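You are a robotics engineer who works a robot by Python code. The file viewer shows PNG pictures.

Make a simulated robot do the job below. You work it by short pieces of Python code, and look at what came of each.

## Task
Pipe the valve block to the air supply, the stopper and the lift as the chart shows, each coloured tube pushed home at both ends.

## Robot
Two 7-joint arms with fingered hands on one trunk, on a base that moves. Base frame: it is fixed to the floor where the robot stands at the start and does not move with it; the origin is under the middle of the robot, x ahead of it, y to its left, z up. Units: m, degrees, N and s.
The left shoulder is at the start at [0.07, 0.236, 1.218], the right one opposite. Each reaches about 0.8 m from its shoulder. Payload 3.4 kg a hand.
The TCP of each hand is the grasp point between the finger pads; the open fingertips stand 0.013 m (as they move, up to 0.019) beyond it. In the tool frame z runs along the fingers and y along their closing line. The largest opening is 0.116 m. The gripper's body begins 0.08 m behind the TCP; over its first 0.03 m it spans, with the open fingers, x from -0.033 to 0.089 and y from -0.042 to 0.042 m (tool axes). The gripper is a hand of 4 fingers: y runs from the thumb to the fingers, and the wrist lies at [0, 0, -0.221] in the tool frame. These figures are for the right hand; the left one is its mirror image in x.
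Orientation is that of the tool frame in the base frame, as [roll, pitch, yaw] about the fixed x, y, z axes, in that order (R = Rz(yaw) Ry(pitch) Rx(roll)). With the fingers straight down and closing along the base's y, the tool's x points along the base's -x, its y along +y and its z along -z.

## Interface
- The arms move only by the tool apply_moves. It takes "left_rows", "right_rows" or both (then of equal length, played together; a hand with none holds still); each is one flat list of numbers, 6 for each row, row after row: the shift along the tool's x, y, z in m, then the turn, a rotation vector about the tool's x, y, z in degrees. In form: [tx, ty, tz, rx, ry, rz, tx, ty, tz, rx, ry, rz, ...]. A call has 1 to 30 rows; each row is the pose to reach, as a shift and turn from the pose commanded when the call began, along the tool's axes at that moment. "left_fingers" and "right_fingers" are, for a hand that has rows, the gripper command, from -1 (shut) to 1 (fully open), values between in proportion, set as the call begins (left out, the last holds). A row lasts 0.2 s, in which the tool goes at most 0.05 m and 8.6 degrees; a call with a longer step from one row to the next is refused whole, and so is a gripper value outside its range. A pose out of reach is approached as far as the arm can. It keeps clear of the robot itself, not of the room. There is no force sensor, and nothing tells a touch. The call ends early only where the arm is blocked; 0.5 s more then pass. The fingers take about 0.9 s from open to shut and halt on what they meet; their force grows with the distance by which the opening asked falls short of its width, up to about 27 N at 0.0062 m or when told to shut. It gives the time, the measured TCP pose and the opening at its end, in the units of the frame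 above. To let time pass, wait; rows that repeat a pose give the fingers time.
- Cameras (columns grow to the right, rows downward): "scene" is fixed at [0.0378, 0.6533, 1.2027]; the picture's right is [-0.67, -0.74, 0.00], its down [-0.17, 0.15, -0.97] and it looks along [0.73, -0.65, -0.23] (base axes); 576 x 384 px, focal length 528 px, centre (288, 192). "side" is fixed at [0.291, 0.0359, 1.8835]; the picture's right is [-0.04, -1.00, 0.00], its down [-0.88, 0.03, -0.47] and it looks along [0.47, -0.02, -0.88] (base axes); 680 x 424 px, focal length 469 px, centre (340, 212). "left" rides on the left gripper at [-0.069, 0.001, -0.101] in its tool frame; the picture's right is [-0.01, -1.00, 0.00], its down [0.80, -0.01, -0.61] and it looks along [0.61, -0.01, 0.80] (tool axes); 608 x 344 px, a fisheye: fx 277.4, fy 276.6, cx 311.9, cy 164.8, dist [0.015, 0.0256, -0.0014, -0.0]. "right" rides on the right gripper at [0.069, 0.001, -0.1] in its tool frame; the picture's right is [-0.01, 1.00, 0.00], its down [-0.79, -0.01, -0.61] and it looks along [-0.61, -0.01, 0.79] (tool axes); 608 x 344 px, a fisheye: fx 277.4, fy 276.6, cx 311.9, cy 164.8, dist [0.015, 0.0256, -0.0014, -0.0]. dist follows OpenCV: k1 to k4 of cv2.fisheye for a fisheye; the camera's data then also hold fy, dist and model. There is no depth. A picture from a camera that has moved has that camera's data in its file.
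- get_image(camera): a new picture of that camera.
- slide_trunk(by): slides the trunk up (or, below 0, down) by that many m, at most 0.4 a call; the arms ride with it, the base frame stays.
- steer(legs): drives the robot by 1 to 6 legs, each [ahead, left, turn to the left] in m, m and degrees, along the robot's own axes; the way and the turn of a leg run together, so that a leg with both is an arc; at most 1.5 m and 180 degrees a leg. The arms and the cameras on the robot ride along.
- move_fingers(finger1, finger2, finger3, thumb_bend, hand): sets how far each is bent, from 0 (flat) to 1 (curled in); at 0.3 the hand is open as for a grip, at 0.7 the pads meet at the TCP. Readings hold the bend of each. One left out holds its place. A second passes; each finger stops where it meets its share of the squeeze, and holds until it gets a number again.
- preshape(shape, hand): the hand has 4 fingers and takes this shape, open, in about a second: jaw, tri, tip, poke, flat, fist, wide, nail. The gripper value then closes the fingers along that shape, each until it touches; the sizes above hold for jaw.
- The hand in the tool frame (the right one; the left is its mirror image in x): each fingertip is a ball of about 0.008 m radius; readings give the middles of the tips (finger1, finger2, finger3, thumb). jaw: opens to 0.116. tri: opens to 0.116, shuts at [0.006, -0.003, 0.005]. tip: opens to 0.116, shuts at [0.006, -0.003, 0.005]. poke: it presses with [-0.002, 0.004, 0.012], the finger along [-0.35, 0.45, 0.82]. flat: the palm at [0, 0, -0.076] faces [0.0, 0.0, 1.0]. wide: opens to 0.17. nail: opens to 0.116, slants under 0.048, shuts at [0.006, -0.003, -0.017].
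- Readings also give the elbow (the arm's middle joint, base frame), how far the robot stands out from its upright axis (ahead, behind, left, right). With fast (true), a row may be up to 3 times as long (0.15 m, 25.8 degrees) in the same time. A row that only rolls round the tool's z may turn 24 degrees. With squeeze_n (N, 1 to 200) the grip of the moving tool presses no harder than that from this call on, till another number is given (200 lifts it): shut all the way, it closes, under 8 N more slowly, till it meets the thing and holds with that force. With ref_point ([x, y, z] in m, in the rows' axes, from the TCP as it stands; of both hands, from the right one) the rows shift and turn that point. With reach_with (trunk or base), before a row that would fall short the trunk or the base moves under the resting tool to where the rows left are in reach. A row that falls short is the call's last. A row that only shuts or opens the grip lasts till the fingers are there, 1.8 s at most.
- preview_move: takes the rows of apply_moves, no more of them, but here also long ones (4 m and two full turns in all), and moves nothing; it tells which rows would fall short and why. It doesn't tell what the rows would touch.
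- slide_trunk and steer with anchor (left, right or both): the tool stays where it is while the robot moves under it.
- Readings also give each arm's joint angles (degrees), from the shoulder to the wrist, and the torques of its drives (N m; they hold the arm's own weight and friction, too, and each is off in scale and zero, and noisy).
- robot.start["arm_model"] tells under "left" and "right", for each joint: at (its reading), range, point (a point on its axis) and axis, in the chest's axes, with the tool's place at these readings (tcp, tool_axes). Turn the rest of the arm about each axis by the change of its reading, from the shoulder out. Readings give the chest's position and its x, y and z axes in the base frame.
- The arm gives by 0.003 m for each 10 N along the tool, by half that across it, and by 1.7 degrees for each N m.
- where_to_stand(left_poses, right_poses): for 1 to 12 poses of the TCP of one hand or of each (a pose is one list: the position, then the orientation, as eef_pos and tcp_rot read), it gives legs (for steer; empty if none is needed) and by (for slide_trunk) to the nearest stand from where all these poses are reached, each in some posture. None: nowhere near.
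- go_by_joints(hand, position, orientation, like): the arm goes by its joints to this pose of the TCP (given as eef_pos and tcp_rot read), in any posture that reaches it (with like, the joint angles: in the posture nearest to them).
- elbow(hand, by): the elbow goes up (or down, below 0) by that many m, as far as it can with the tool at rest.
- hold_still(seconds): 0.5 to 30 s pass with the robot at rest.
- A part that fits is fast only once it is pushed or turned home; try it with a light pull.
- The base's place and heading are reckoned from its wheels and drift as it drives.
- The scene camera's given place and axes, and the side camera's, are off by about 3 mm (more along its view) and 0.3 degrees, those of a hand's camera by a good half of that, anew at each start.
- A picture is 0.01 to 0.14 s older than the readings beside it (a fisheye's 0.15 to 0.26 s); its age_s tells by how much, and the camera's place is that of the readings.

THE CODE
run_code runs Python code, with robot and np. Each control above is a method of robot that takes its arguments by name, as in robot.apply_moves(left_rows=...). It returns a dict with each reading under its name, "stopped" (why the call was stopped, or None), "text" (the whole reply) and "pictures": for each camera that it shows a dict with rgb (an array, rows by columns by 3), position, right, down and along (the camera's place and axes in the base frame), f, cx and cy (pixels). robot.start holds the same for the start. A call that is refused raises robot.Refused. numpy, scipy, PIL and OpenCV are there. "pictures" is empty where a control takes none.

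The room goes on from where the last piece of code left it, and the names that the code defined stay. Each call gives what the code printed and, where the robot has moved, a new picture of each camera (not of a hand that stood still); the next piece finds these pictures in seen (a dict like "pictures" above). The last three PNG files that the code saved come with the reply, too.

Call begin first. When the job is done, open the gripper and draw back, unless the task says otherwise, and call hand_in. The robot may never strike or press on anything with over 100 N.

Request:
begin()

```text
The code runs in /workdir/runs/start0.
t: 0.0
left_eef_pos: [0.381, 0.1529, 1.1594]
left_tcp_rot: [179.9, -0.1, -180.0]
left_gripper_width: 0.1159
left_shape: jaw
left_bend: [0.3, 0.3, 0.3, 0.3]
left_fingertips: [[-0.0193, 0.0662, 0.0054], [0.0193, 0.0657, 0.0051], [0.0191, -0.0658, 0.0048], [-0.0188, -0.0656, 0.0049]]
left_joint angles: [95.2, 44.8, -64.6, 115.0, -73.3, 114.3, -15.3]
left_joint torques: [8.59, 0.77, 3.0, -1.23, 0.0, 0.24, -0.2]
left_elbow: [0.2824, 0.412, 1.249]
right_eef_pos: [0.3517, -0.215, 1.1602]
right_tcp_rot: [179.9, -0.1, -180.0]
right_gripper_width: 0.1158
right_shape: jaw
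right_bend: [0.3, 0.3, 0.3, 0.3]
right_fingertips: [[0.0191, 0.0661, 0.0053], [-0.0196, 0.066, 0.0041], [-0.0188, -0.0656, 0.0042], [0.0195, -0.0665, 0.0049]]
right_joint angles: [-4.8, 139.8, 27.5, 123.7, -38.8, 76.2, 132.2]
right_joint torques: [3.96, 4.47, 4.93, -3.07, 0.0, -0.08, -0.06]
right_elbow: [0.1123, -0.4051, 1.4331]
trunk travel left (down, up): [-0.725, 0.215]
robot x, y, heading: [0.0012, 0.0006, -0.2]
stands out: [0.477, 0.263, 0.481, 0.477]
chest position: [0.0016, -0.001, 1.2188]
chest axes: [[1.0, 0.0, -0.0021], [0.0, 1.0, 0.0001], [0.0021, -0.0001, 1.0]]
at 0 s; pictures: scene, right, left, side
```

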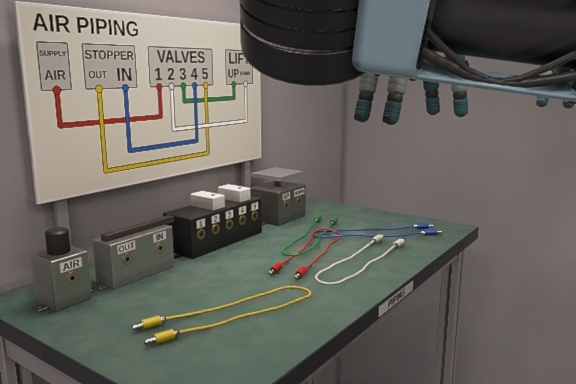

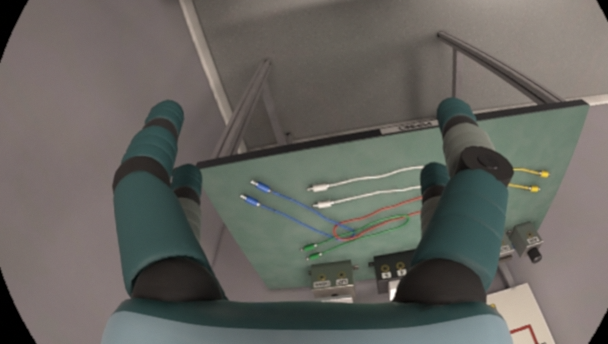

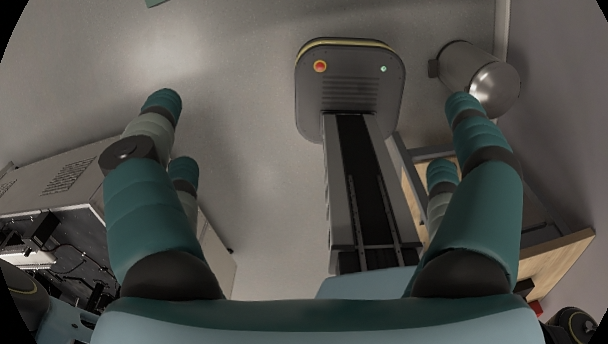

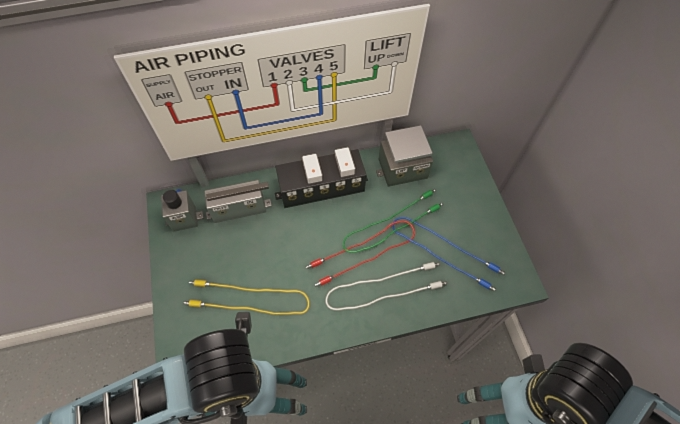

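```python
import numpy as np, cv2, json, time
from PIL import Image
S=robot.start
print(S.keys())
for k,v in S.items():
    if k not in('pictures','text'): print(k,v)
for k,p in S['pictures'].items():
    print(k,{a:b for a,b in p.items() if a!='rgb'})
def save(p,name,box=None,s=2):
    im=p['rgb'] if isinstance(p,dict) else p
    if box: im=im[box[1]:box[3],box[0]:box[2]]
    im=cv2.resize(np.ascontiguousarray(im),None,fx=s,fy=s,interpolation=cv2.INTER_CUBIC)
    Image.fromarray(im).save(name)
save(S['pictures']['scene'],'a.png',None,3)
save(S['pictures']['side'],'b.png',(100,0,580,380),3)
```

```text
dict_keys(['stopped', 'text', 't', 'left_eef_pos', 'left_tcp_rot', 'left_gripper_width', 'left_shape', 'left_bend', 'left_fingertips', 'left_joint angles', 'left_joint torques', 'left_elbow', 'right_eef_pos', 'right_tcp_rot', 'right_gripper_width', 'right_shape', 'right_bend', 'right_fingertips', 'right_joint angles', 'right_joint torques', 'right_elbow', 'trunk travel left (down, up)', 'robot x, y, heading', 'stands out', 'chest position', 'chest axes', 'pictures', 'arm_model'])
stopped None
t 0.0
left_eef_pos [0.381, 0.1529, 1.1594]
left_tcp_rot [179.9, -0.1, -180.0]
left_gripper_width 0.1159
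left_shape jaw
left_bend [0.3, 0.3, 0.3, 0.3]
left_fingertips [[-0.0193, 0.0662, 0.0054], [0.0193, 0.0657, 0.0051], [0.0191, -0.0658, 0.0048], [-0.0188, -0.0656, 0.0049]]
left_joint angles [95.2, 44.8, -64.6, 115.0, -73.3, 114.3, -15.3]
left_joint torques [8.59, 0.77, 3.0, -1.23, 0.0, 0.24, -0.2]
left_elbow [0.2824, 0.412, 1.249]
right_eef_pos [0.3517, -0.215, 1.1602]
right_tcp_rot [179.9, -0.1, -180.0]
right_gripper_width 0.1158
right_shape jaw
right_bend [0.3, 0.3, 0.3, 0.3]
right_fingertips [[0.0191, 0.0661, 0.0053], [-0.0196, 0.066, 0.0041], [-0.0188, -0.0656, 0.0042], [0.0195, -0.0665, 0.0049]]
right_joint angles [-4.8, 139.8, 27.5, 123.7, -38.8, 76.2, 132.2]
right_joint torques [3.96, 4.47, 4.93, -3.07, 0.0, -0.08, -0.06]
right_elbow [0.1123, -0.4051, 1.4331]
trunk travel left (down, up) [-0.725, 0.215]
robot x, y, heading [0.0012, 0.0006, -0.2]
stands out [0.477, 0.263, 0.481, 0.477]
chest position [0.0016, -0.001, 1.2188]
chest axes [[1.0, 0.0, -0.0021], [0.0, 1.0, 0.0001], [0.0021, -0.0001, 1.0]]
arm_model {'left': {'at': [95.21, 44.78, -64.64, 115.03, -73.26, 114.29, -15.28], 'range': [[-66.0, 170.0], [-23.0, 147.0], [-147.0, 147.0], [2.0, 144.0], [-164.0, 164.0], [-115.0, 115.0], [-172.0, 172.0]], 'point': [[0.0674, 0.1693, 0.0002], [0.0674, 0.2362, 0.0002], [0.1254, 0.294, 0.0056], [0.2777, 0.4105, 0.0322], [0.3265, 0.3356, 0.0798], [0.3759, 0.1542, 0.1649], [0.3761, 0.1542, 0.1099]], 'axis': [[0.0, -1.0, 0.0001], [-0.093, 0.0001, 0.9957], [-0.7067, -0.7044, -0.0659], [0.3844, -0.3041, -0.8716], [-0.2392, 0.8791, -0.4122], [0.9646, 0.2639, 0.003], [-0.0031, 0.0002, 1.0]], 'slides': [False, False, False, False, False, False, False], 'tcp': [0.3766, 0.1542, -0.0565], 'tool_axes': [[-1.0, -0.0004, -0.0031], [-0.0004, 1.0, -0.0002], [0.0031, -0.0002, -1.0]]}, 'right':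 {'at': [-4.77, 139.76, 27.54, 123.75, -38.83, 76.24, 132.16], 'range': [[-66.0, 170.0], [-23.0, 147.0], [-147.0, 147.0], [2.0, 144.0], [-164.0, 164.0], [-115.0, 115.0], [-172.0, 172.0]], 'point': [[0.0674, -0.1691, 0.0003], [0.0674, -0.236, 0.0003], [0.0725, -0.2889, 0.0627], [0.1104, -0.4025, 0.2148], [0.1963, -0.3489, 0.2138], [0.345, -0.2143, 0.1653], [0.3452, -0.2142, 0.1103]], 'axis': [[0.0, -1.0, 0.0001], [-0.9967, 0.0, 0.0811], [0.0619, -0.6459, 0.7609], [-0.4144, 0.6769, 0.6083], [0.7206, 0.6523, -0.2349], [-0.6714, 0.7411, -0.0015], [0.0033, 0.0009, -1.0]], 'slides': [False, False, False, False, False, False, False], 'tcp': [0.3457, -0.2141, -0.0562], 'tool_axes': [[-1.0, -0.0002, -0.0033], [-0.0002, 1.0, 0.0009], [0.0033, 0.0009, -1.0]]}}
scene {'position': array([0.0378, 0.6533, 1.2027]), 'right': array([-0.6671, -0.745 ,  0.    ]), 'down': array([-0.169 ,  0.1514, -0.9739]), 'along': array([ 0.7256, -0.6497, -0.2269]), 'f': 527.5, 'cx': 288.0, 'cy': 192.0, 'age_s': 0.105}
right {'position': array([ 0.283 , -0.2133,  1.2623]), 'right': array([7.8e-03, 1.0e+00, 3.0e-04]), 'down': array([ 0.7945, -0.0064,  0.6071]), 'along': array([ 0.6071, -0.0045, -0.7946]), 'f': 277.4, 'cx': 311.9, 'cy': 164.8, 'fy': 276.6, 'dist': array([ 0.015 ,  0.0256, -0.0014, -0.    ]), 'model': 'fisheye', 'age_s': 0.21}
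left {'position': array([0.4498, 0.1534, 1.2606]), 'right': array([ 8.6e-03, -1.0e+00, -1.0e-04]), 'down': array([-0.7948, -0.0069,  0.607 ]), 'along': array([-0.6069, -0.0052, -0.7948]), 'f': 277.4, 'cx': 311.9, 'cy': 164.8, 'fy': 276.6, 'dist': array([ 0.015 ,  0.0256, -0.0014, -0.    ]), 'model': 'fisheye', 'age_s': 0.195}
side {'position': array([0.291 , 0.0359, 1.8835]), 'right': array([-0.0368, -0.9993,  0.    ]), 'down': array([-0.8803,  0.0324, -0.4734]), 'along': array([ 0.4731, -0.0174, -0.8809]), 'f': 469.4, 'cx': 340.0, 'cy': 212.0, 'age_s': 0.122}
at 0 s; pictures: a.png, b.png
```

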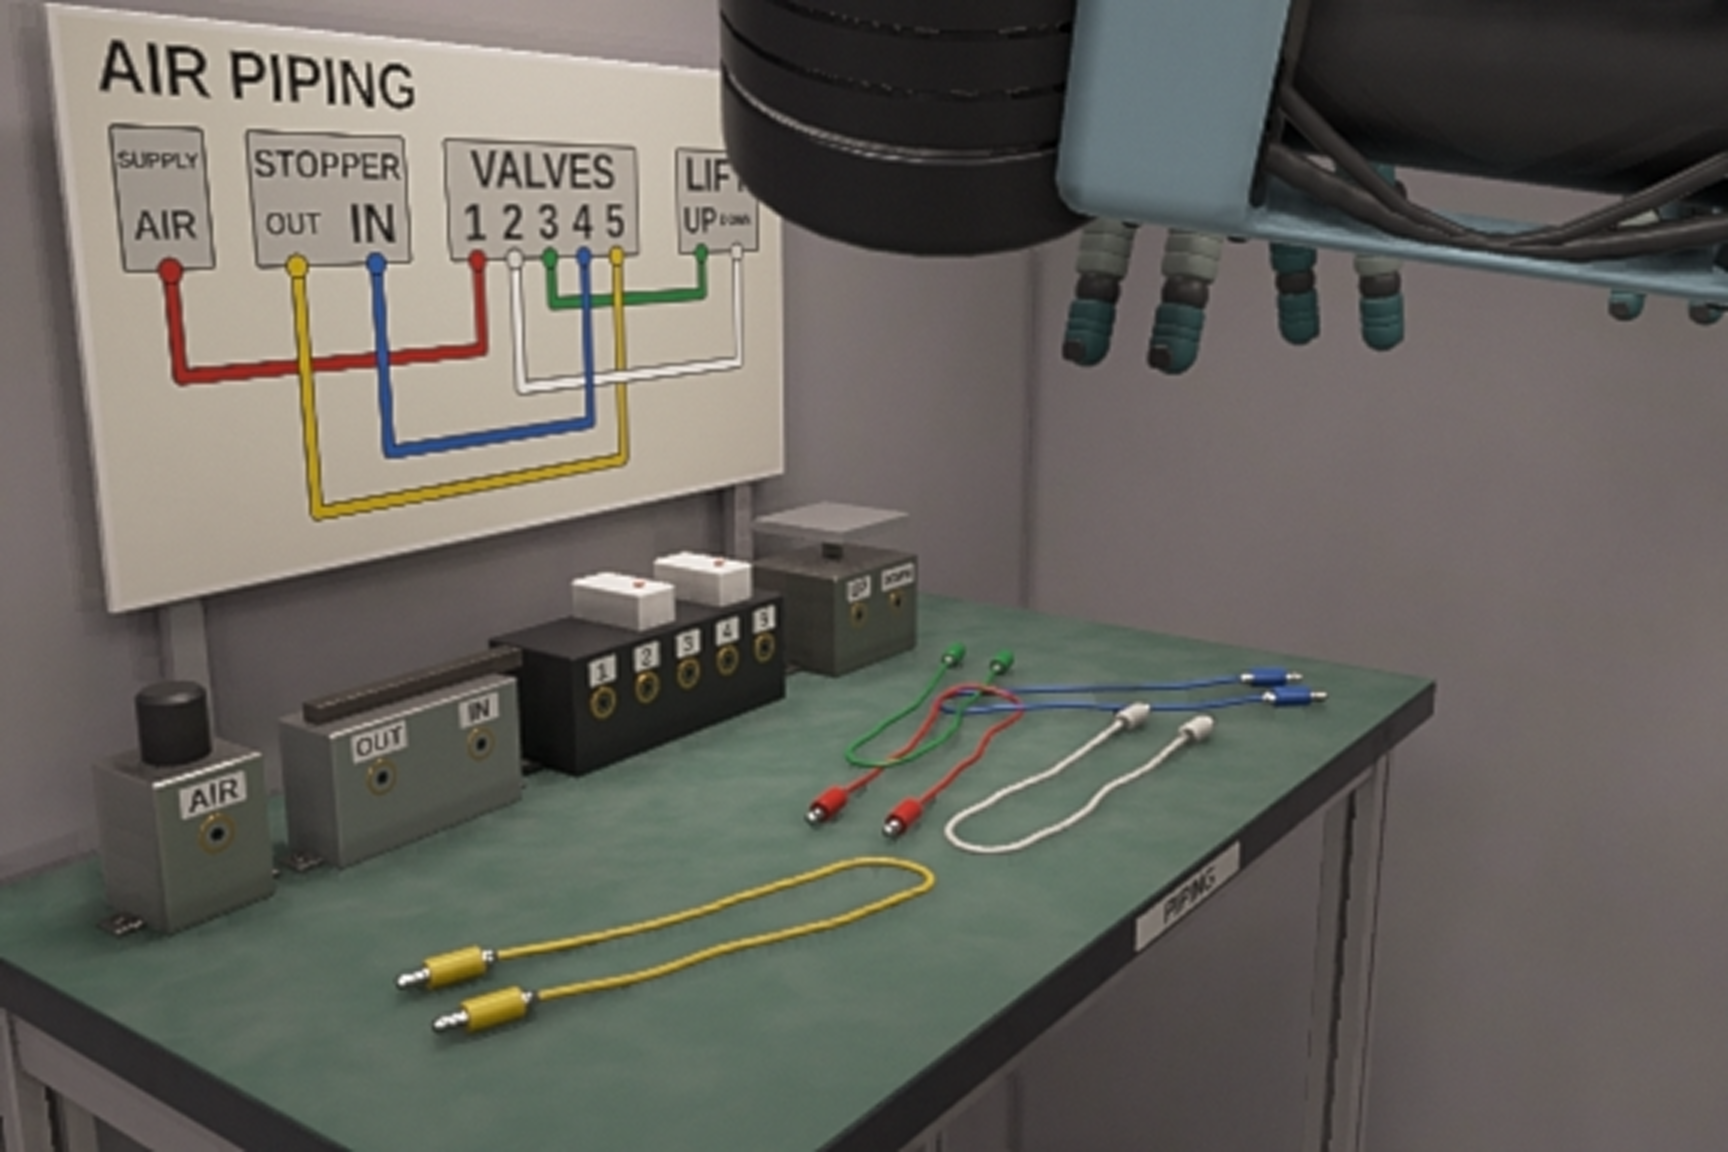

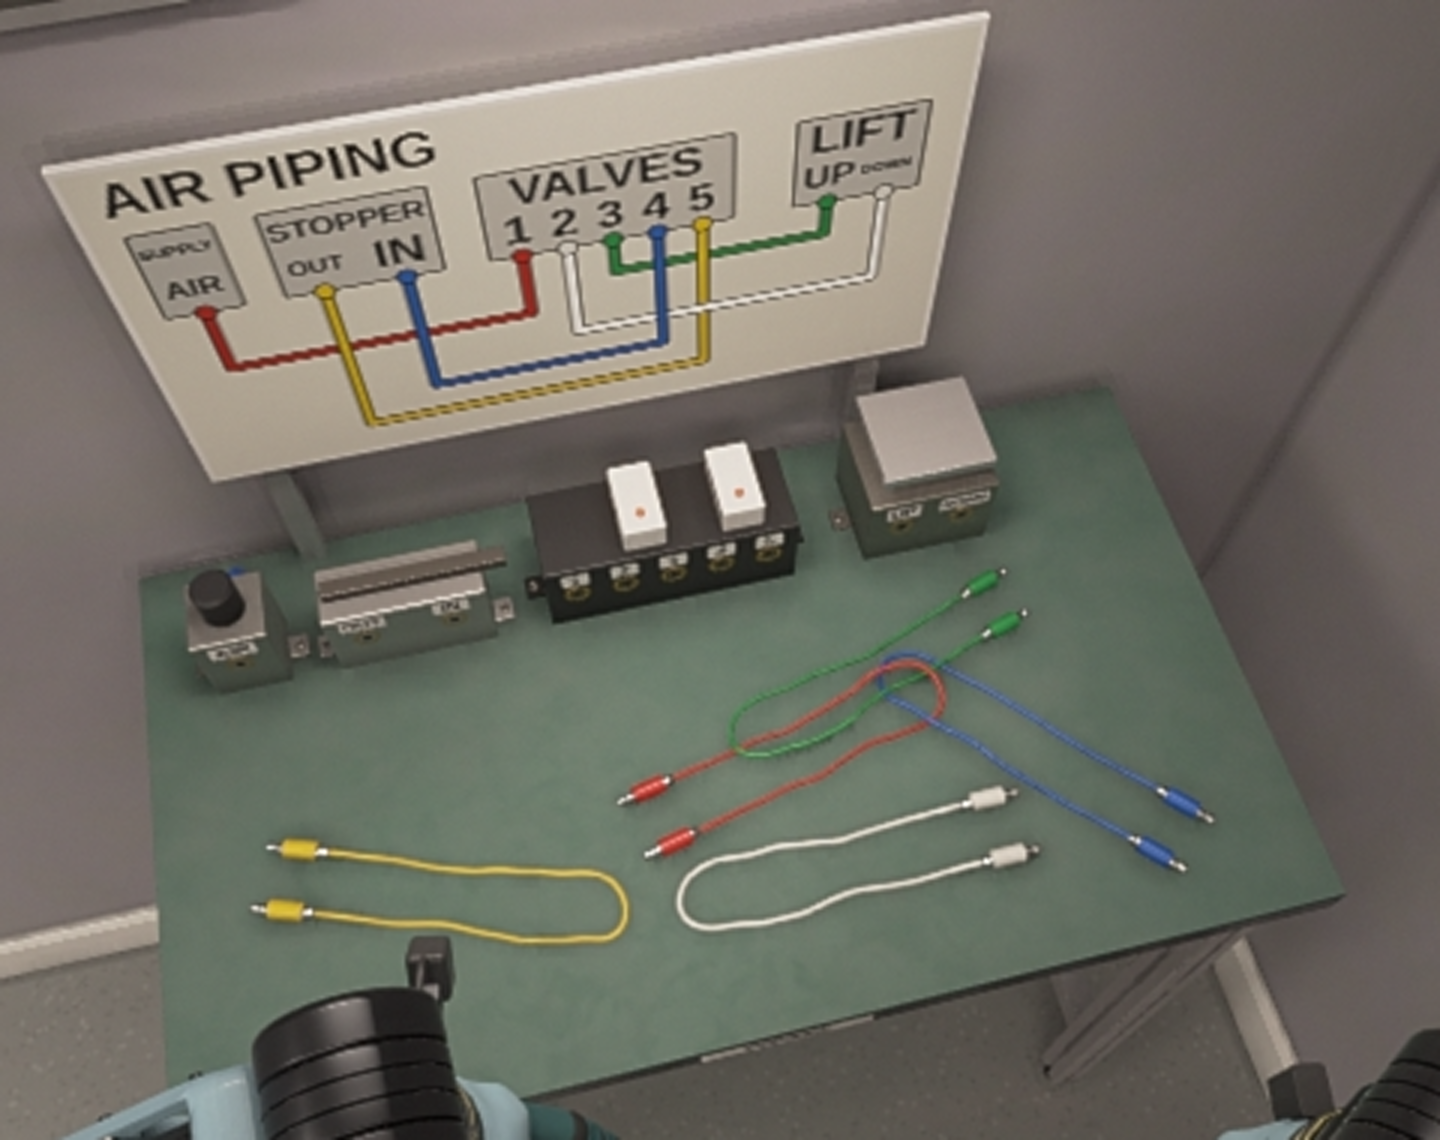

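```python
from scipy.spatial.transform import Rotation as Rot
np.set_printoptions(precision=4,suppress=True,linewidth=160)
def camR(p):
    R=np.array([p['right'],p['down'],p['along']]).T
    U,_,Vt=np.linalg.svd(R); return U@Vt
def ray(p,u,v):
    if p.get('model')=='fisheye':
        x=(u-p['cx'])/p['f']; y=(v-p['cy'])/p['fy']; td=np.hypot(x,y); k=p['dist']; th=td
        for i in range(20):
            f=th*(1+k[0]*th**2+k[1]*th**4+k[2]*th**6+k[3]*th**8)-td
            th-=f/(1+3*k[0]*th**2+5*k[1]*th**4+7*k[2]*th**6+9*k[3]*th**8)
        d=np.array([x/td*np.sin(th),y/td*np.sin(th),np.cos(th)]) if td>1e-9 else np.array([0,0,1.])
    else:
        d=np.array([(u-p['cx'])/p['f'],(v-p['cy'])/p['f'],1.]); d/=np.linalg.norm(d)
    return np.array(p['position']),camR(p)@d
def proj(p,X):
    d=camR(p).T@(np.array(X)-p['position'])
    if p.get('model')=='fisheye':
        r=np.hypot(d[0],d[1]); th=np.arctan2(r,d[2]); k=p['dist']
        td=th*(1+k[0]*th**2+k[1]*th**4+k[2]*th**6+k[3]*th**8)
        return np.array([p['cx']+p['f']*td*d[0]/r,p['cy']+p['fy']*td*d[1]/r])
    return np.array([p['cx']+p['f']*d[0]/d[2],p['cy']+p['f']*d[1]/d[2]])
def tri(obs):
    A=np.zeros((3,3));b=np.zeros(3);rs=[]
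    for p,u,v in obs:
        o,d=ray(p,u,v); M=np.eye(3)-np.outer(d,d); A+=M;b+=M@o; rs.append((o,M))
    X=np.linalg.solve(A,b)
    return X,[round(float(np.linalg.norm(M@(X-o))),4) for o,M in rs]
def onz(p,u,v,z):
    o,d=ray(p,u,v); return o+d*(z-o[2])/d[2]
sc=S['pictures']['scene']; sd=S['pictures']['side']
def A(u,v): return (sc,(u+.5)/3-.5,(v+.5)/3-.5)
def B(u,v): return (sd,(u+.5)/3-.5+100,(v+.5)/3-.5)
pts={'AIR':((216,833),(240,661)),'OUT':((381,777),(367,635)),'IN':((481,744),(454,616)),
'1':((603,702),(578,592)),'2':((647,687),(626,582)),'3':((688,673),(674,572)),'4':((727,660),(721,562)),'5':((764,647),(769,552)),
'UP':((858,613),(902,525)),'DOWN':((897,601),(960,513)),
'y1':((457,965),(299,849)),'y2':((497,1008),(284,910)),'r1':((828,803),(650,788)),'r2':((903,815),(676,842)),
'w1':((1133,714),(988,798)),'w2':((1197,729),(1010,855)),'g1':((954,655),(984,583)),'g2':((1002,661),(1005,624)),
'b1':((1265,677),(1184,803)),'b2':((1290,696),(1157,853)),'corner':((1435,682),(1343,895)),
'y1tip':((398,982),(267,848)),'y2tip':((433,1024),(251,908))}
P0={}
for k,(a,b) in pts.items():
    X,e=tri([A(*a),B(*b)]); P0[k]=X; print(k,X,e)
```

```text
AIR [0.8148 0.3972 0.895 ] [0.0005, 0.0005]
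OUT [0.8347 0.2991 0.8951] [0.0009, 0.0009]
IN [0.8493 0.2303 0.8948] [0.0003, 0.0003]
1 [0.869  0.1319 0.8947] [0.0016, 0.0016]
2 [0.8768 0.0929 0.895 ] [0.0016, 0.0016]
3 [0.8851 0.0537 0.8949] [0.0017, 0.0017]
4 [0.8931 0.0148 0.8949] [0.0016, 0.0016]
5 [ 0.9014 -0.0249  0.8951] [0.0018, 0.0018]
UP [ 0.9236 -0.1361  0.8967] [0.0028, 0.0028]
DOWN [ 0.9335 -0.1861  0.8963] [0.0024, 0.0024]
y1 [0.6686 0.344  0.8599] [0.0005, 0.0005]
y2 [0.6208 0.3501 0.8595] [0.0008, 0.0008]
r1 [0.7116 0.0772 0.8576] [0.0018, 0.0018]
r2 [0.6664 0.058  0.8582] [0.0021, 0.0021]
w1 [ 0.6927 -0.1853  0.8606] [0.0021, 0.0021]
w2 [ 0.6466 -0.1966  0.8587] [0.0022, 0.0022]
g1 [ 0.8885 -0.2068  0.857 ] [0.0029, 0.0029]
g2 [ 0.8477 -0.2189  0.8585] [0.003, 0.003]
b1 [ 0.6857 -0.3367  0.8581] [0.0041, 0.0041]
b2 [ 0.6455 -0.3083  0.8586] [0.0038, 0.0038]
corner [ 0.6092 -0.4469  0.8497] [0.0027, 0.0027]
y1tip [0.6719 0.3702 0.8585] [0.001, 0.001]
y2tip [0.6248 0.3767 0.8591] [0.0012, 0.0012]
at 0 s; pictures: none, as the robot has not moved
```

```python
Z6=[0,0,0,0,0,0]
shp={}
for sh in ['tri','tip']:
    r=robot.preshape(shape=sh,hand='right'); print(sh,r['right_gripper_width'],r['right_fingertips'],r['right_bend'])
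    for g in [0,-0.4,-0.7]:
        r=robot.apply_moves(right_rows=Z6*3,right_fingers=g); print(sh,g,r['right_gripper_width'],r['right_fingertips'],r['right_bend'])
    print(list(r['pictures'].keys()))
    shp[sh]=robot.get_image(camera='right')['pictures']['right']
    save(shp[sh],sh+'.png',None,2)
print(r['text'])
```

```text
tri 0.1158 [[0.0191, 0.0661, 0.0053], [-0.0196, 0.066, 0.0041], [-0.0188, -0.0656, 0.0042], [0.0195, -0.0665, 0.0049]] [0.3, 0.3, 0.3, 0.3]
tri 0 0.0573 [[0.0191, 0.0357, 0.0049], [-0.0193, 0.0364, 0.0047], [-0.0187, -0.0365, 0.0056], [0.0186, -0.0364, 0.0039]] [0.5, 0.5, 0.5, 0.5]
tri -0.4 0.0357 [[0.0192, 0.0243, 0.004], [-0.0187, 0.0238, 0.0046], [-0.0188, -0.0247, 0.0044], [0.0183, -0.0248, 0.0041]] [0.59, 0.59, 0.59, 0.58]
tri -0.7 0.0167 [[0.019, 0.016, 0.0035], [-0.0185, 0.0157, 0.0035], [-0.0196, -0.0155, 0.0038], [0.0198, -0.0169, 0.0047]] [0.65, 0.65, 0.65, 0.64]
[]
tip 0.1141 [[0.0191, 0.0639, 0.0056], [-0.0187, 0.0636, 0.0049], [-0.019, -0.0648, 0.0053], [0.0192, -0.0653, 0.0058]] [0.31, 0.31, 0.31, 0.31]
tip 0 0.0575 [[0.0189, 0.0364, 0.0049], [-0.0184, 0.0365, 0.0052], [-0.0197, -0.0372, 0.0052], [0.0191, -0.0373, 0.0054]] [0.5, 0.5, 0.5, 0.5]
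tip -0.4 0.0345 [[0.0188, 0.0249, 0.0041], [-0.019, 0.0248, 0.0045], [-0.0197, -0.0253, 0.0034], [0.0197, -0.0248, 0.0056]] [0.59, 0.59, 0.59, 0.58]
tip -0.7 0.0164 [[0.0189, 0.0151, 0.005], [-0.0191, 0.0148, 0.0055], [-0.0182, -0.0146, 0.0055], [0.0189, -0.0161, 0.0048]] [0.65, 0.65, 0.65, 0.64]
[]
t: 12.4
left_eef_pos: [0.3808, 0.1527, 1.1589]
left_tcp_rot: [179.9, -0.1, -180.0]
left_gripper_width: 0.1159
left_shape: jaw
left_bend: [0.3, 0.3, 0.3, 0.3]
left_fingertips: [[-0.0193, 0.0662, 0.0054], [0.0193, 0.0657, 0.0051], [0.0191, -0.0658, 0.0048], [-0.0188, -0.0656, 0.0049]]
left_joint angles: [95.2, 44.8, -64.7, 115.1, -73.3, 114.3, -15.2]
left_joint torques: [8.77, 0.7, 3.14, -1.09, 0.0, 0.22, -0.21]
left_elbow: [0.2824, 0.412, 1.249]
right_eef_pos: [0.3497, -0.2139, 1.1616]
right_tcp_rot: [179.9, -0.1, -180.0]
right_gripper_width: 0.0164
right_shape: tip
right_bend: [0.65, 0.65, 0.65, 0.64]
right_fingertips: [[0.0189, 0.0151, 0.005], [-0.0191, 0.0148, 0.0055], [-0.0182, -0.0146, 0.0055], [0.0189, -0.0161, 0.0048]]
right_joint angles: [-4.6, 139.7, 27.5, 123.9, -38.7, 76.4, 132.2]
right_joint torques: [4.03, 4.45, 4.8, -2.9, -0.01, -0.05, -0.08]
right_elbow: [0.1123, -0.4051, 1.4331]
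right joints allow a turn about the tool's z of: [40.0, -320.0]
trunk travel left (down, up): [-0.725, 0.215]
robot x, y, heading: [0.0012, 0.0006, -0.2]
stands out: [0.477, 0.263, 0.481, 0.478]
chest position: [0.0016, -0.001, 1.2188]
chest axes: [[1.0, 0.0, -0.0021], [0.0, 1.0, 0.0001], [0.0021, -0.0001, 1.0]]
at 12 s; pictures: scene, right, side, tri.png, tip.png
```

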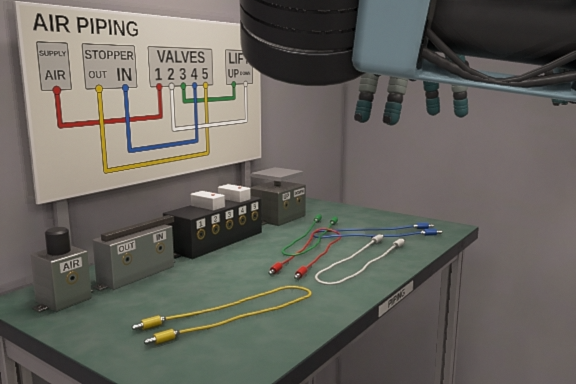

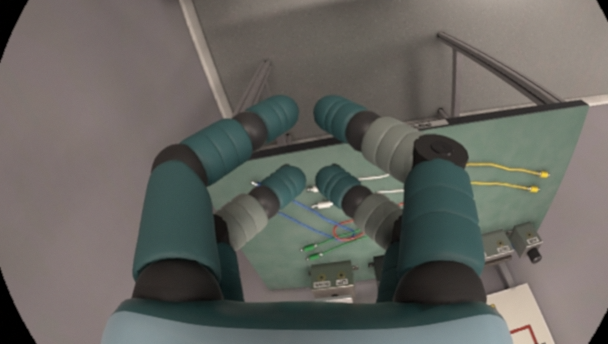

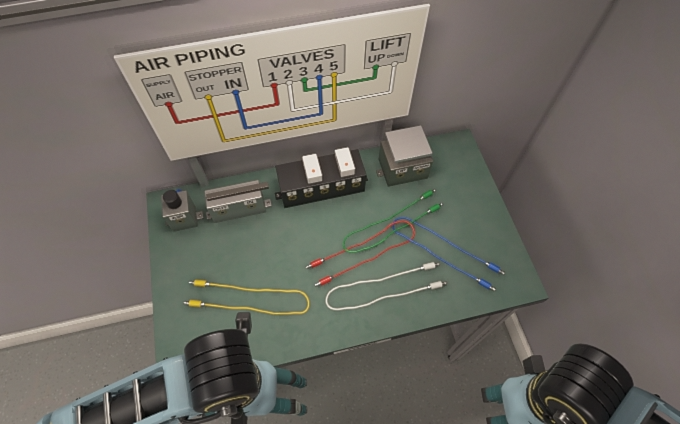

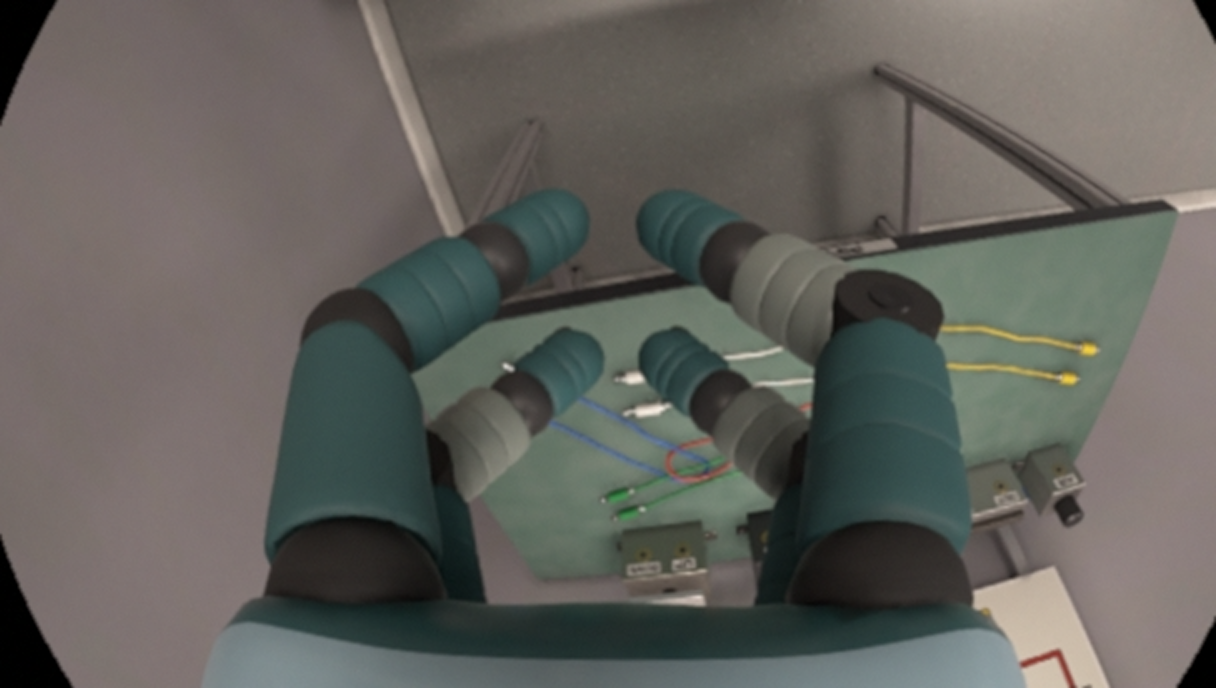

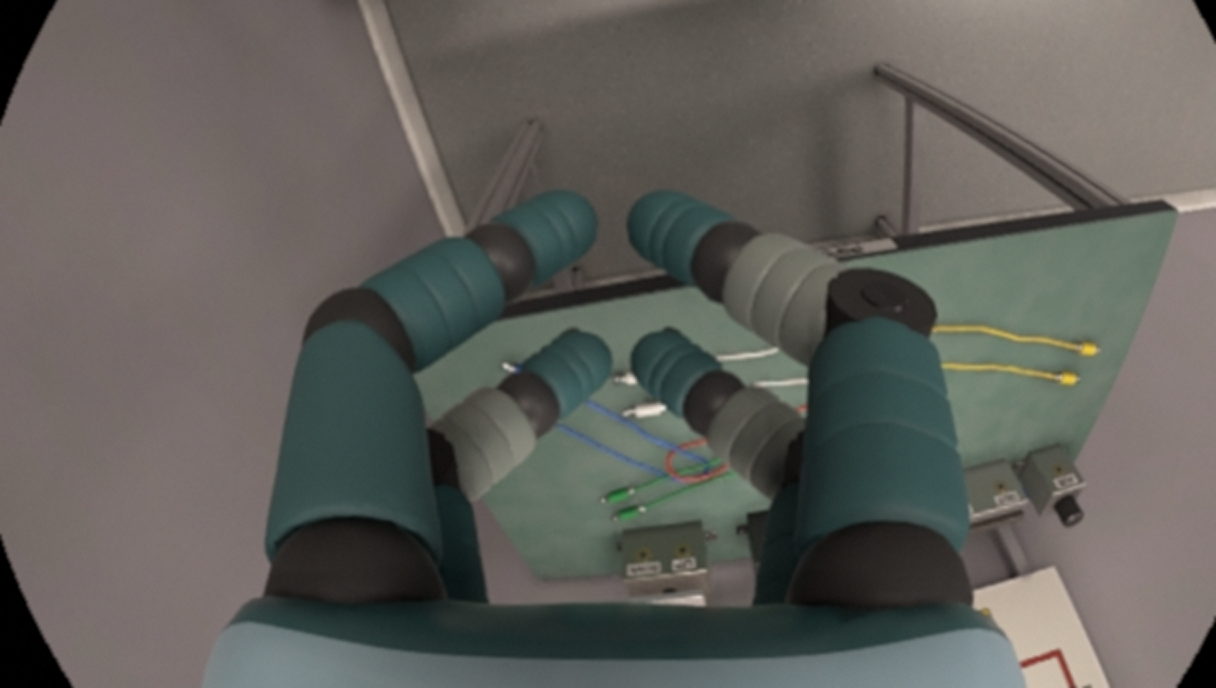

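```python
ports=['AIR','OUT','IN','1','2','3','4','5','UP','DOWN']
Q=np.array([P0[k] for k in ports]); c=np.polyfit(Q[:8,1],Q[:8,0],1); yaw0=-np.degrees(np.arctan(c[0])); print(yaw0)
n0=np.array([np.cos(np.radians(yaw0)),np.sin(np.radians(yaw0)),0]); t0=np.array([-n0[1],n0[0],0])
def ab(X): d=np.array(X)-P0['3']; return np.array([d@n0,d@t0,X[2]])
for k,(a,b) in {'boardBL':((110,611),(214,481)),'boardBR':((783,473),(925,345)),'boardTL':((48,4),(43,170)),'liftplate_fr':((908,514),(996,460)),'knob':((171,692),(212,592)),'label':((1137,921),(702,1057))}.items():
    X,e=tri([A(*a),B(*b)]); print(k,X,e,ab(X))
for k in P0: print(k,ab(P0[k]))
L=S['pictures']['left']
save(L,'a.png',(250,0,500,344),3)
for z in (0.1,0.2,0.3): print(z,onz(L,350,39,z),onz(L,295,80,z),onz(L,405,80,z),onz(L,345,112,z))
for uv in [(322,114),(372,113),(335,275),(420,265),(322,280)]:
    print(uv,[ (lambda o,d:o+d*(x-o[0])/d[0])(*ray(L,*uv)) for x in (0.1,0.0,-0.1)])
```

```text
11.578563958416048
boardBL [0.9223 0.4037 0.9904] [0.0025, 0.0025] [0.1067 0.3354 0.9904]
boardBR [ 1.0364 -0.1549  0.9901] [0.0034, 0.0034] [ 0.1064 -0.2347  0.9901]
boardTL [0.9225 0.4022 1.3003] [0.0012, 0.0012] [0.1066 0.3339 1.3003]
liftplate_fr [ 0.9399 -0.2049  0.9634] [0.0033, 0.0033] [ 0.0018 -0.2644  0.9634]
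knob [0.8393 0.4025 0.9639] [0.0025, 0.0025] [0.0252 0.3508 0.9639]
label [0.507  0.0425 0.8432] [0.0014, 0.0014] [-0.3727  0.0649  0.8432]
AIR [0.     0.3506 0.895 ]
OUT [-0.0001  0.2505  0.8951]
IN [0.0003 0.1802 0.8948]
1 [-0.0001  0.0798  0.8947]
2 [-0.0002  0.04    0.895 ]
3 [0.     0.     0.8949]
4 [ 0.     -0.0397  0.8949]
5 [ 0.0002 -0.0803  0.8951]
UP [-0.0004 -0.1937  0.8967]
DOWN [-0.0007 -0.2447  0.8963]
y1 [-0.1538  0.3278  0.8599]
y2 [-0.1994  0.3433  0.8595]
r1 [-0.1653  0.0579  0.8576]
r2 [-0.2134  0.0481  0.8582]
w1 [-0.2365 -0.1956  0.8606]
w2 [-0.2839 -0.1974  0.8587]
g1 [-0.049  -0.2559  0.857 ]
g2 [-0.0914 -0.2596  0.8585]
b1 [-0.2737 -0.3425  0.8581]
b2 [-0.3074 -0.3066  0.8586]
corner [-0.3707 -0.435   0.8497]
y1tip [-0.1453  0.3528  0.8585]
y2tip [-0.1901  0.3686  0.8591]
0.1 [ 0.2198 -0.0057  0.1   ] [0.0311 0.2238 0.1   ] [ 0.0491 -0.2693  0.1   ] [-0.1247 -0.0057  0.1   ]
0.2 [0.2397 0.008  0.2   ] [0.0672 0.2178 0.2   ] [ 0.0837 -0.2329  0.2   ] [-0.0752  0.008   0.2   ]
0.3 [0.2595 0.0217 0.3   ] [0.1033 0.2117 0.3   ] [ 0.1182 -0.1965  0.3   ] [-0.0257  0.0217  0.3   ]
(322, 114) [array([0.1   , 0.1224, 0.569 ]), array([0.    , 0.1135, 0.3713]), array([-0.1   ,  0.1046,  0.1735])]
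(372, 113) [array([ 0.1   , -0.0217,  0.5555]), array([ 0.    , -0.0717,  0.3539]), array([-0.1   , -0.1217,  0.1523])]
(335, 275) [array([0.1   , 0.1177, 1.0599]), array([0.    , 0.1075, 1.0025]), array([-0.1   ,  0.0973,  0.9451])]
(420, 265) [array([ 0.1   , -0.0124,  1.0501]), array([ 0.    , -0.0598,  0.9899]), array([-0.1   , -0.1072,  0.9297])]
(322, 280) [array([0.1   , 0.1363, 1.0679]), array([0.    , 0.1314, 1.0128]), array([-0.1   ,  0.1265,  0.9577])]
at 12 s; pictures: a.png
```

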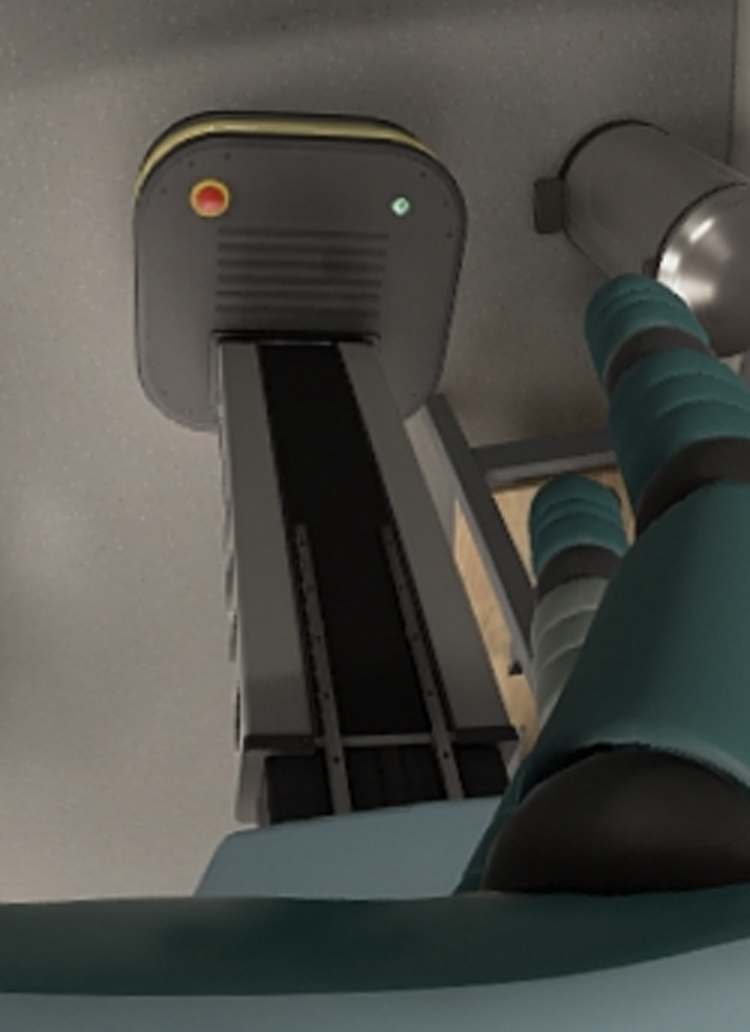

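```python
from scipy.optimize import least_squares
AM=S['arm_model']
def fk(h,q,full=False):
    m=AM[h]; R=np.eye(3); p=np.zeros(3); pts=[]
    for i in range(7):
        ax=np.array(m['axis'][i]); ax=ax/np.linalg.norm(ax); pt=np.array(m['point'][i])
        pts.append(R@pt+p)
        Ri=Rot.from_rotvec(ax*np.radians(q[i]-m['at'][i])).as_matrix()
        p=p+R@(pt-Ri@pt); R=R@Ri
    X=R@np.array(m['tcp'])+p; RR=R@np.array(m['tool_axes']).T
    return (X,RR,pts) if full else (X,RR)
def Rdown(h,psi,pitch=0):
    # psi: heading of 'forward' (away from camera); pitch>0: forward tips down
    R=Rot.from_euler('xyz',[180,0,180 if h=='right' else 0],degrees=True).as_matrix()
    return Rot.from_euler('z',psi,degrees=True).as_matrix()@Rot.from_euler('y',pitch,degrees=True).as_matrix()@R
def ik(h,X,R,q0,wq=0.002,ez=None):
    rg=np.array(AM[h]['range'])
    def f(q):
        x,r,pts=fk(h,q,True)
        e=[(x-X)*100,Rot.from_matrix(r@R.T).as_rotvec()*30,(q-q0)*wq*0.1]
        if ez is not None: e.append([(pts[3][2]-ez)*5])
        return np.concatenate(e)
    s=least_squares(f,np.clip(q0,rg[:,0]+1,rg[:,1]-1),bounds=(rg[:,0],rg[:,1]))
    x,r,pts=fk(h,s.x,True)
    return s.x,np.linalg.norm(x-X),np.degrees(np.linalg.norm(Rot.from_matrix(r@R.T).as_rotvec())),pts[3]
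a0,b0,zc=-0.52,0.03,1.27
T={'right':[('w1',-0.2365,-0.18,.863,-90),('w2',-0.284,-0.18,.863,-90),('g1',-0.055,-0.24,.863,-72),('b1',-0.26,-0.33,.863,-132),('DOWN',-0.04,-0.245,.9,0),('2',-0.04,0.04,.9,0),('IN',-0.04,.18,.9,0)],
'left':[('y1',-0.16,0.31,.863,71),('r1',-0.16,0.04,.863,103),('AIR',-0.04,.35,.9,0),('1',-0.04,.08,.9,0),('5',-0.04,-.08,.9,0)]}
for h in T:
  for k,a,b,z,psi in T[h]:
    for flip in (0,1):
        q0=np.array([50,60,-40,80,-60,80,0.]) if not flip else np.array([50,60,-40,80,120,-80,0.])
        best=None
        for j7 in(-120,0,120):
            q0[6]=j7
            o=ik(h,np.array([a-a0,b-b0,z-zc]),Rdown(h,psi),q0.copy(),ez=-0.03)
            if best is None or o[1]+o[2]*.01<best[1]+best[2]*.01-1e-4: best=o
        print(h,k,flip,best[0].round(0),round(best[1],4),round(best[2],1),best[3].round(2))
```

```text
right w1 0 [  85.   61. -128.  132. -123.   62.  -99.] 0.0 0.0 [ 0.22 -0.46 -0.03]
right w1 1 [  85.   61. -128.  132.   57.  -62.   81.] 0.0 0.0 [ 0.22 -0.46 -0.03]
right w2 0 [  86.   63. -135.  140. -132.   63.  -92.] 0.0 0.0 [ 0.21 -0.47 -0.03]
right w2 1 [  86.   63. -135.  140.   48.  -63.   88.] 0.0 0.0 [ 0.21 -0.47 -0.03]
right g1 0 [  85.   51. -117.   93.  -95.   60. -154.] 0.0 0.0 [ 0.26 -0.43 -0.03]
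right g1 1 [  85.   51. -117.   93.   85.  -60.   26.] 0.0 0.0 [ 0.26 -0.43 -0.03]
right b1 0 [ 104.  100. -145.  130. -121.   62.  -98.] 0.0 0.0 [ 0.04 -0.51 -0.03]
right b1 1 [ 104.  100. -145.  130.   59.  -62.   82.] 0.0 0.0 [ 0.04 -0.51 -0.03]
right DOWN 0 [  83.   53. -107.   93.  -95.   68.  131.] 0.0 0.0 [ 0.25 -0.44 -0.03]
right DOWN 1 [  83.   53. -107.   93.   85.  -68.  -49.] 0.0 0.0 [ 0.25 -0.44 -0.03]
right 2 0 [  86.    5. -113.   71.  -86.   67.  156.] 0.0 0.0 [ 0.34 -0.23 -0.03]
right 2 1 [  86.    5. -113.   71.   94.  -67.  -24.] 0.0 0.0 [ 0.34 -0.23 -0.03]
right IN 0 [  70.  -23.  -91.   34. -106.   78.  149.] 0.0108 1.5 [ 0.29 -0.1  -0.08]
right IN 1 [ 70. -23. -91.  34.  74. -78. -31.] 0.0109 1.5 [ 0.29 -0.1  -0.08]
left y1 0 [  82.   68. -118.  118. -111.   61. -143.] 0.0 0.0 [ 0.19  0.48 -0.03]
left y1 1 [  82.   68. -118.  117.   69.  -61.   37.] 0.0 0.0 [ 0.19  0.48 -0.03]
left r1 0 [  87.   13. -120.  100. -100.   60.  -76.] 0.0 0.0 [ 0.34  0.27 -0.03]
left r1 1 [  87.   13. -120.  100.   80.  -60.  104.] 0.0 0.0 [ 0.34  0.27 -0.03]
left AIR 0 [  82.   58. -106.   91.  -95.   67.  124.] 0.0 0.0 [ 0.23  0.45 -0.03]
left AIR 1 [  82.   58. -106.   91.   85.  -67.  -56.] 0.0 0.0 [ 0.23  0.45 -0.03]
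left 1 0 [  86.   17. -111.   81.  -91.   67.  155.] 0.0 0.0 [ 0.34  0.29 -0.03]
left 1 1 [  86.   17. -111.   81.   89.  -67.  -25.] 0.0 0.0 [ 0.34  0.29 -0.03]
left 5 0 [  87.  -21. -126.   42.  -64.   65.  149.] 0.0 0.0 [ 0.31  0.12 -0.03]
left 5 1 [  87.  -21. -126.   42.  116.  -65.  -31.] 0.0 0.0 [ 0.31  0.12 -0.03]
at 12 s; pictures: none, as the robot has not moved
```

```python
ST={'r':r}
def upd(r):
    ST['r']=r
    if r.get('stopped'): print('STOPPED:',r['stopped'])
    return r
def pose(h,r=None):
    r=r or ST['r']; return np.array(r[h+'_eef_pos']),Rot.from_euler('xyz',r[h+'_tcp_rot'],degrees=True).as_matrix()
def rpy(R): return [float(x) for x in Rot.from_matrix(R).as_euler('xyz',degrees=True)]
def stat(h):
    r=ST['r']; print(h,r[h+'_eef_pos'],r[h+'_tcp_rot'],'w',r[h+'_gripper_width'],'q',r[h+'_joint angles'],'el',r[h+'_elbow'])
upd(robot.preshape(shape='jaw',hand='right'))
upd(robot.slide_trunk(by=0.06))
print(ST['r']['chest position'])
for h,y in(('right',-0.24),('left',0.24)):
    X=np.array([0.36,y,1.06]); R=Rdown(h,0)
    q,e,ea,el=ik(h,X-np.array(ST['r']['chest position']),R,np.array([85,50,-100,110,85,-80,-30.]),ez=0.0); print(q,e,ea,el)
    try:
        upd(robot.go_by_joints(hand=h,position=X.tolist(),orientation=rpy(R),like=q.tolist())); stat(h)
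    except robot.Refused as ex: print('refused',ex)
print(ST['r']['text'])
```

```text
[0.0034, -0.0002, 1.2773]
[ 89.4117  72.0405 -88.7021 131.7764  90.4616 -90.7277 -30.2764] 4.2699504442543076e-08 3.4620277882923607e-06 [ 0.1789 -0.4873  0.    ]
right [0.3582, -0.2388, 1.0605] [179.8, -0.1, 179.9] w 0.1157 q [83.9, 72.4, -82.8, 132.3, 89.6, -92.1, -30.0] el [0.18, -0.4862, 1.2697]
[ 89.5172  72.241  -89.0535 131.6509  90.3279 -90.5273 -30.5947] 4.244845569926495e-08 3.490482044992734e-06 [0.1781 0.4879 0.    ]
left [0.3597, 0.2398, 1.0586] [179.9, 0.1, -0.1] w 0.116 q [87.1, 72.4, -86.1, 132.2, 90.1, -91.3, -30.2] el [0.1804, 0.4871, 1.2749]
t: 23.2
left_eef_pos: [0.3597, 0.2398, 1.0586]
left_tcp_rot: [179.9, 0.1, -0.1]
left_gripper_width: 0.116
left_shape: jaw
left_bend: [0.3, 0.3, 0.3, 0.3]
left_fingertips: [[-0.0193, 0.0662, 0.0054], [0.0193, 0.0657, 0.0051], [0.0191, -0.0658, 0.0048], [-0.0188, -0.0656, 0.0049]]
left_joint angles: [87.1, 72.4, -86.1, 132.2, 90.1, -91.3, -30.2]
left_joint torques: [5.8, 1.57, 3.13, -0.33, 0.02, 0.24, -0.2]
left_elbow: [0.1804, 0.4871, 1.2749]
right_eef_pos: [0.3583, -0.2383, 1.0605]
right_tcp_rot: [179.8, 0.0, 179.9]
right_gripper_width: 0.1157
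right_shape: jaw
right_bend: [0.3, 0.3, 0.3, 0.25]
right_fingertips: [[0.0191, 0.0658, 0.0053], [-0.018, 0.0654, 0.0054], [-0.0192, -0.0658, 0.0046], [0.0187, -0.0662, 0.0044]]
right_joint angles: [86.4, 72.3, -85.2, 132.2, 90.2, -91.6, -30.0]
right_joint torques: [4.9, 0.44, 7.04, -0.08, -0.01, -0.11, -0.08]
right_elbow: [0.1794, -0.4865, 1.2724]
trunk travel left (down, up): [-0.785, 0.155]
robot x, y, heading: [0.0012, 0.0006, -0.2]
stands out: [0.409, 0.263, 0.552, 0.552]
chest position: [0.0029, 0.0002, 1.2769]
chest axes: [[1.0, 0.0, -0.002], [0.0, 1.0, 0.0], [0.002, 0.0, 1.0]]
at 23 s; pictures: scene, right, left, side
```

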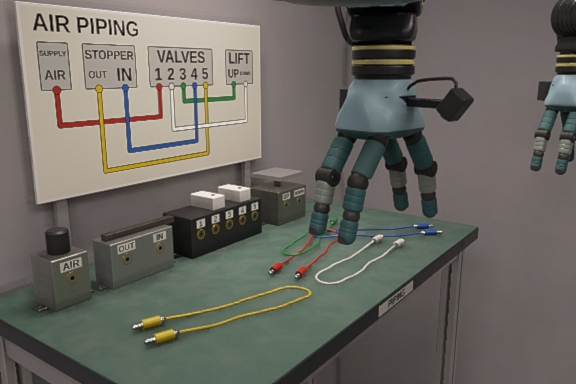

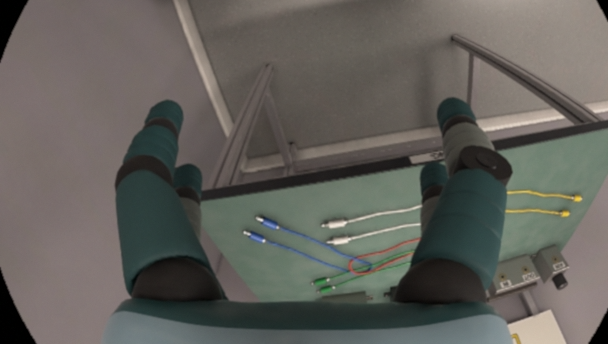

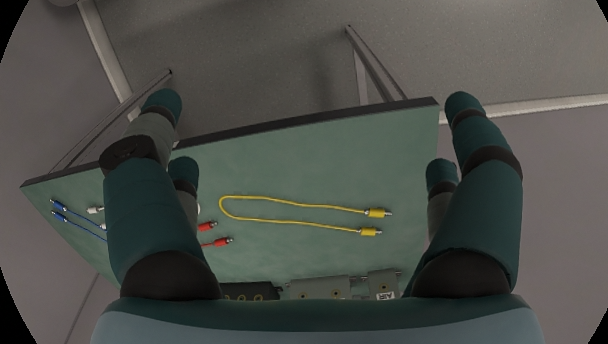

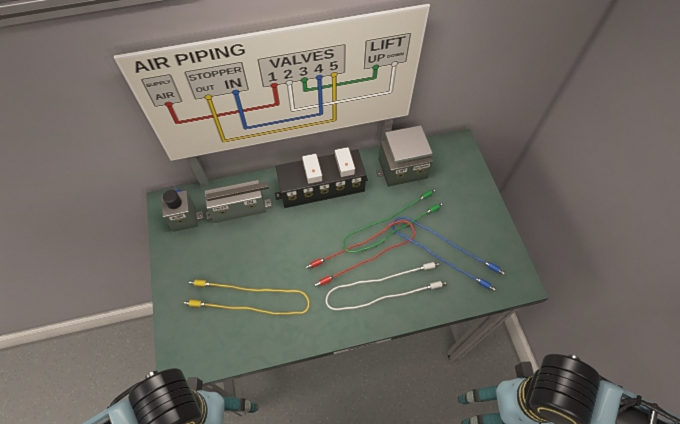

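```python
Rr=seen['right'];Ll=seen['left'];sd2=seen['side']
for p,uv in [(Rr,(188,3)),(Rr,(228,110)),(Rr,(238,135)),(Ll,(92,3)),(Ll,(132,90)),(sd2,(516,316)),(sd2,(533,352)),(sd2,(506,318))]:
    print('skirt',ab(onz(p,*uv,0.0)))
for p,uv in [(Rr,(268,63)),(Rr,(452,36)),(Rr,(292,145)),(Ll,(349,27)),(Ll,(171,71)),(sd2,(449,358))]:
    print('leg',ab(onz(p,*uv,0.0)))
print(ab([0,0,0]))
save(Rr,'a.png',(120,0,608,300),3);save(Ll,'b.png',(0,0,500,300),3)
```

```text
skirt [-0.7062 -0.6736  0.    ]
skirt [-0.1803 -0.6717  0.    ]
skirt [-0.0367 -0.6725  0.    ]
skirt [-0.7886 -0.6813  0.    ]
skirt [-0.3119 -0.6616  0.    ]
skirt [-0.2386 -0.7201  0.    ]
skirt [-0.3876 -0.7263 -0.    ]
skirt [-0.2366 -0.6772  0.    ]
leg [-0.3523 -0.4197 -0.    ]
leg [-0.3381  0.3962  0.    ]
leg [ 0.0814 -0.4231  0.    ]
leg [-0.3417  0.4137  0.    ]
leg [-0.3363 -0.4017  0.    ]
leg [-0.3313 -0.398   0.    ]
[-0.8779  0.125   0.    ]
at 23 s; pictures: a.png, b.png
```

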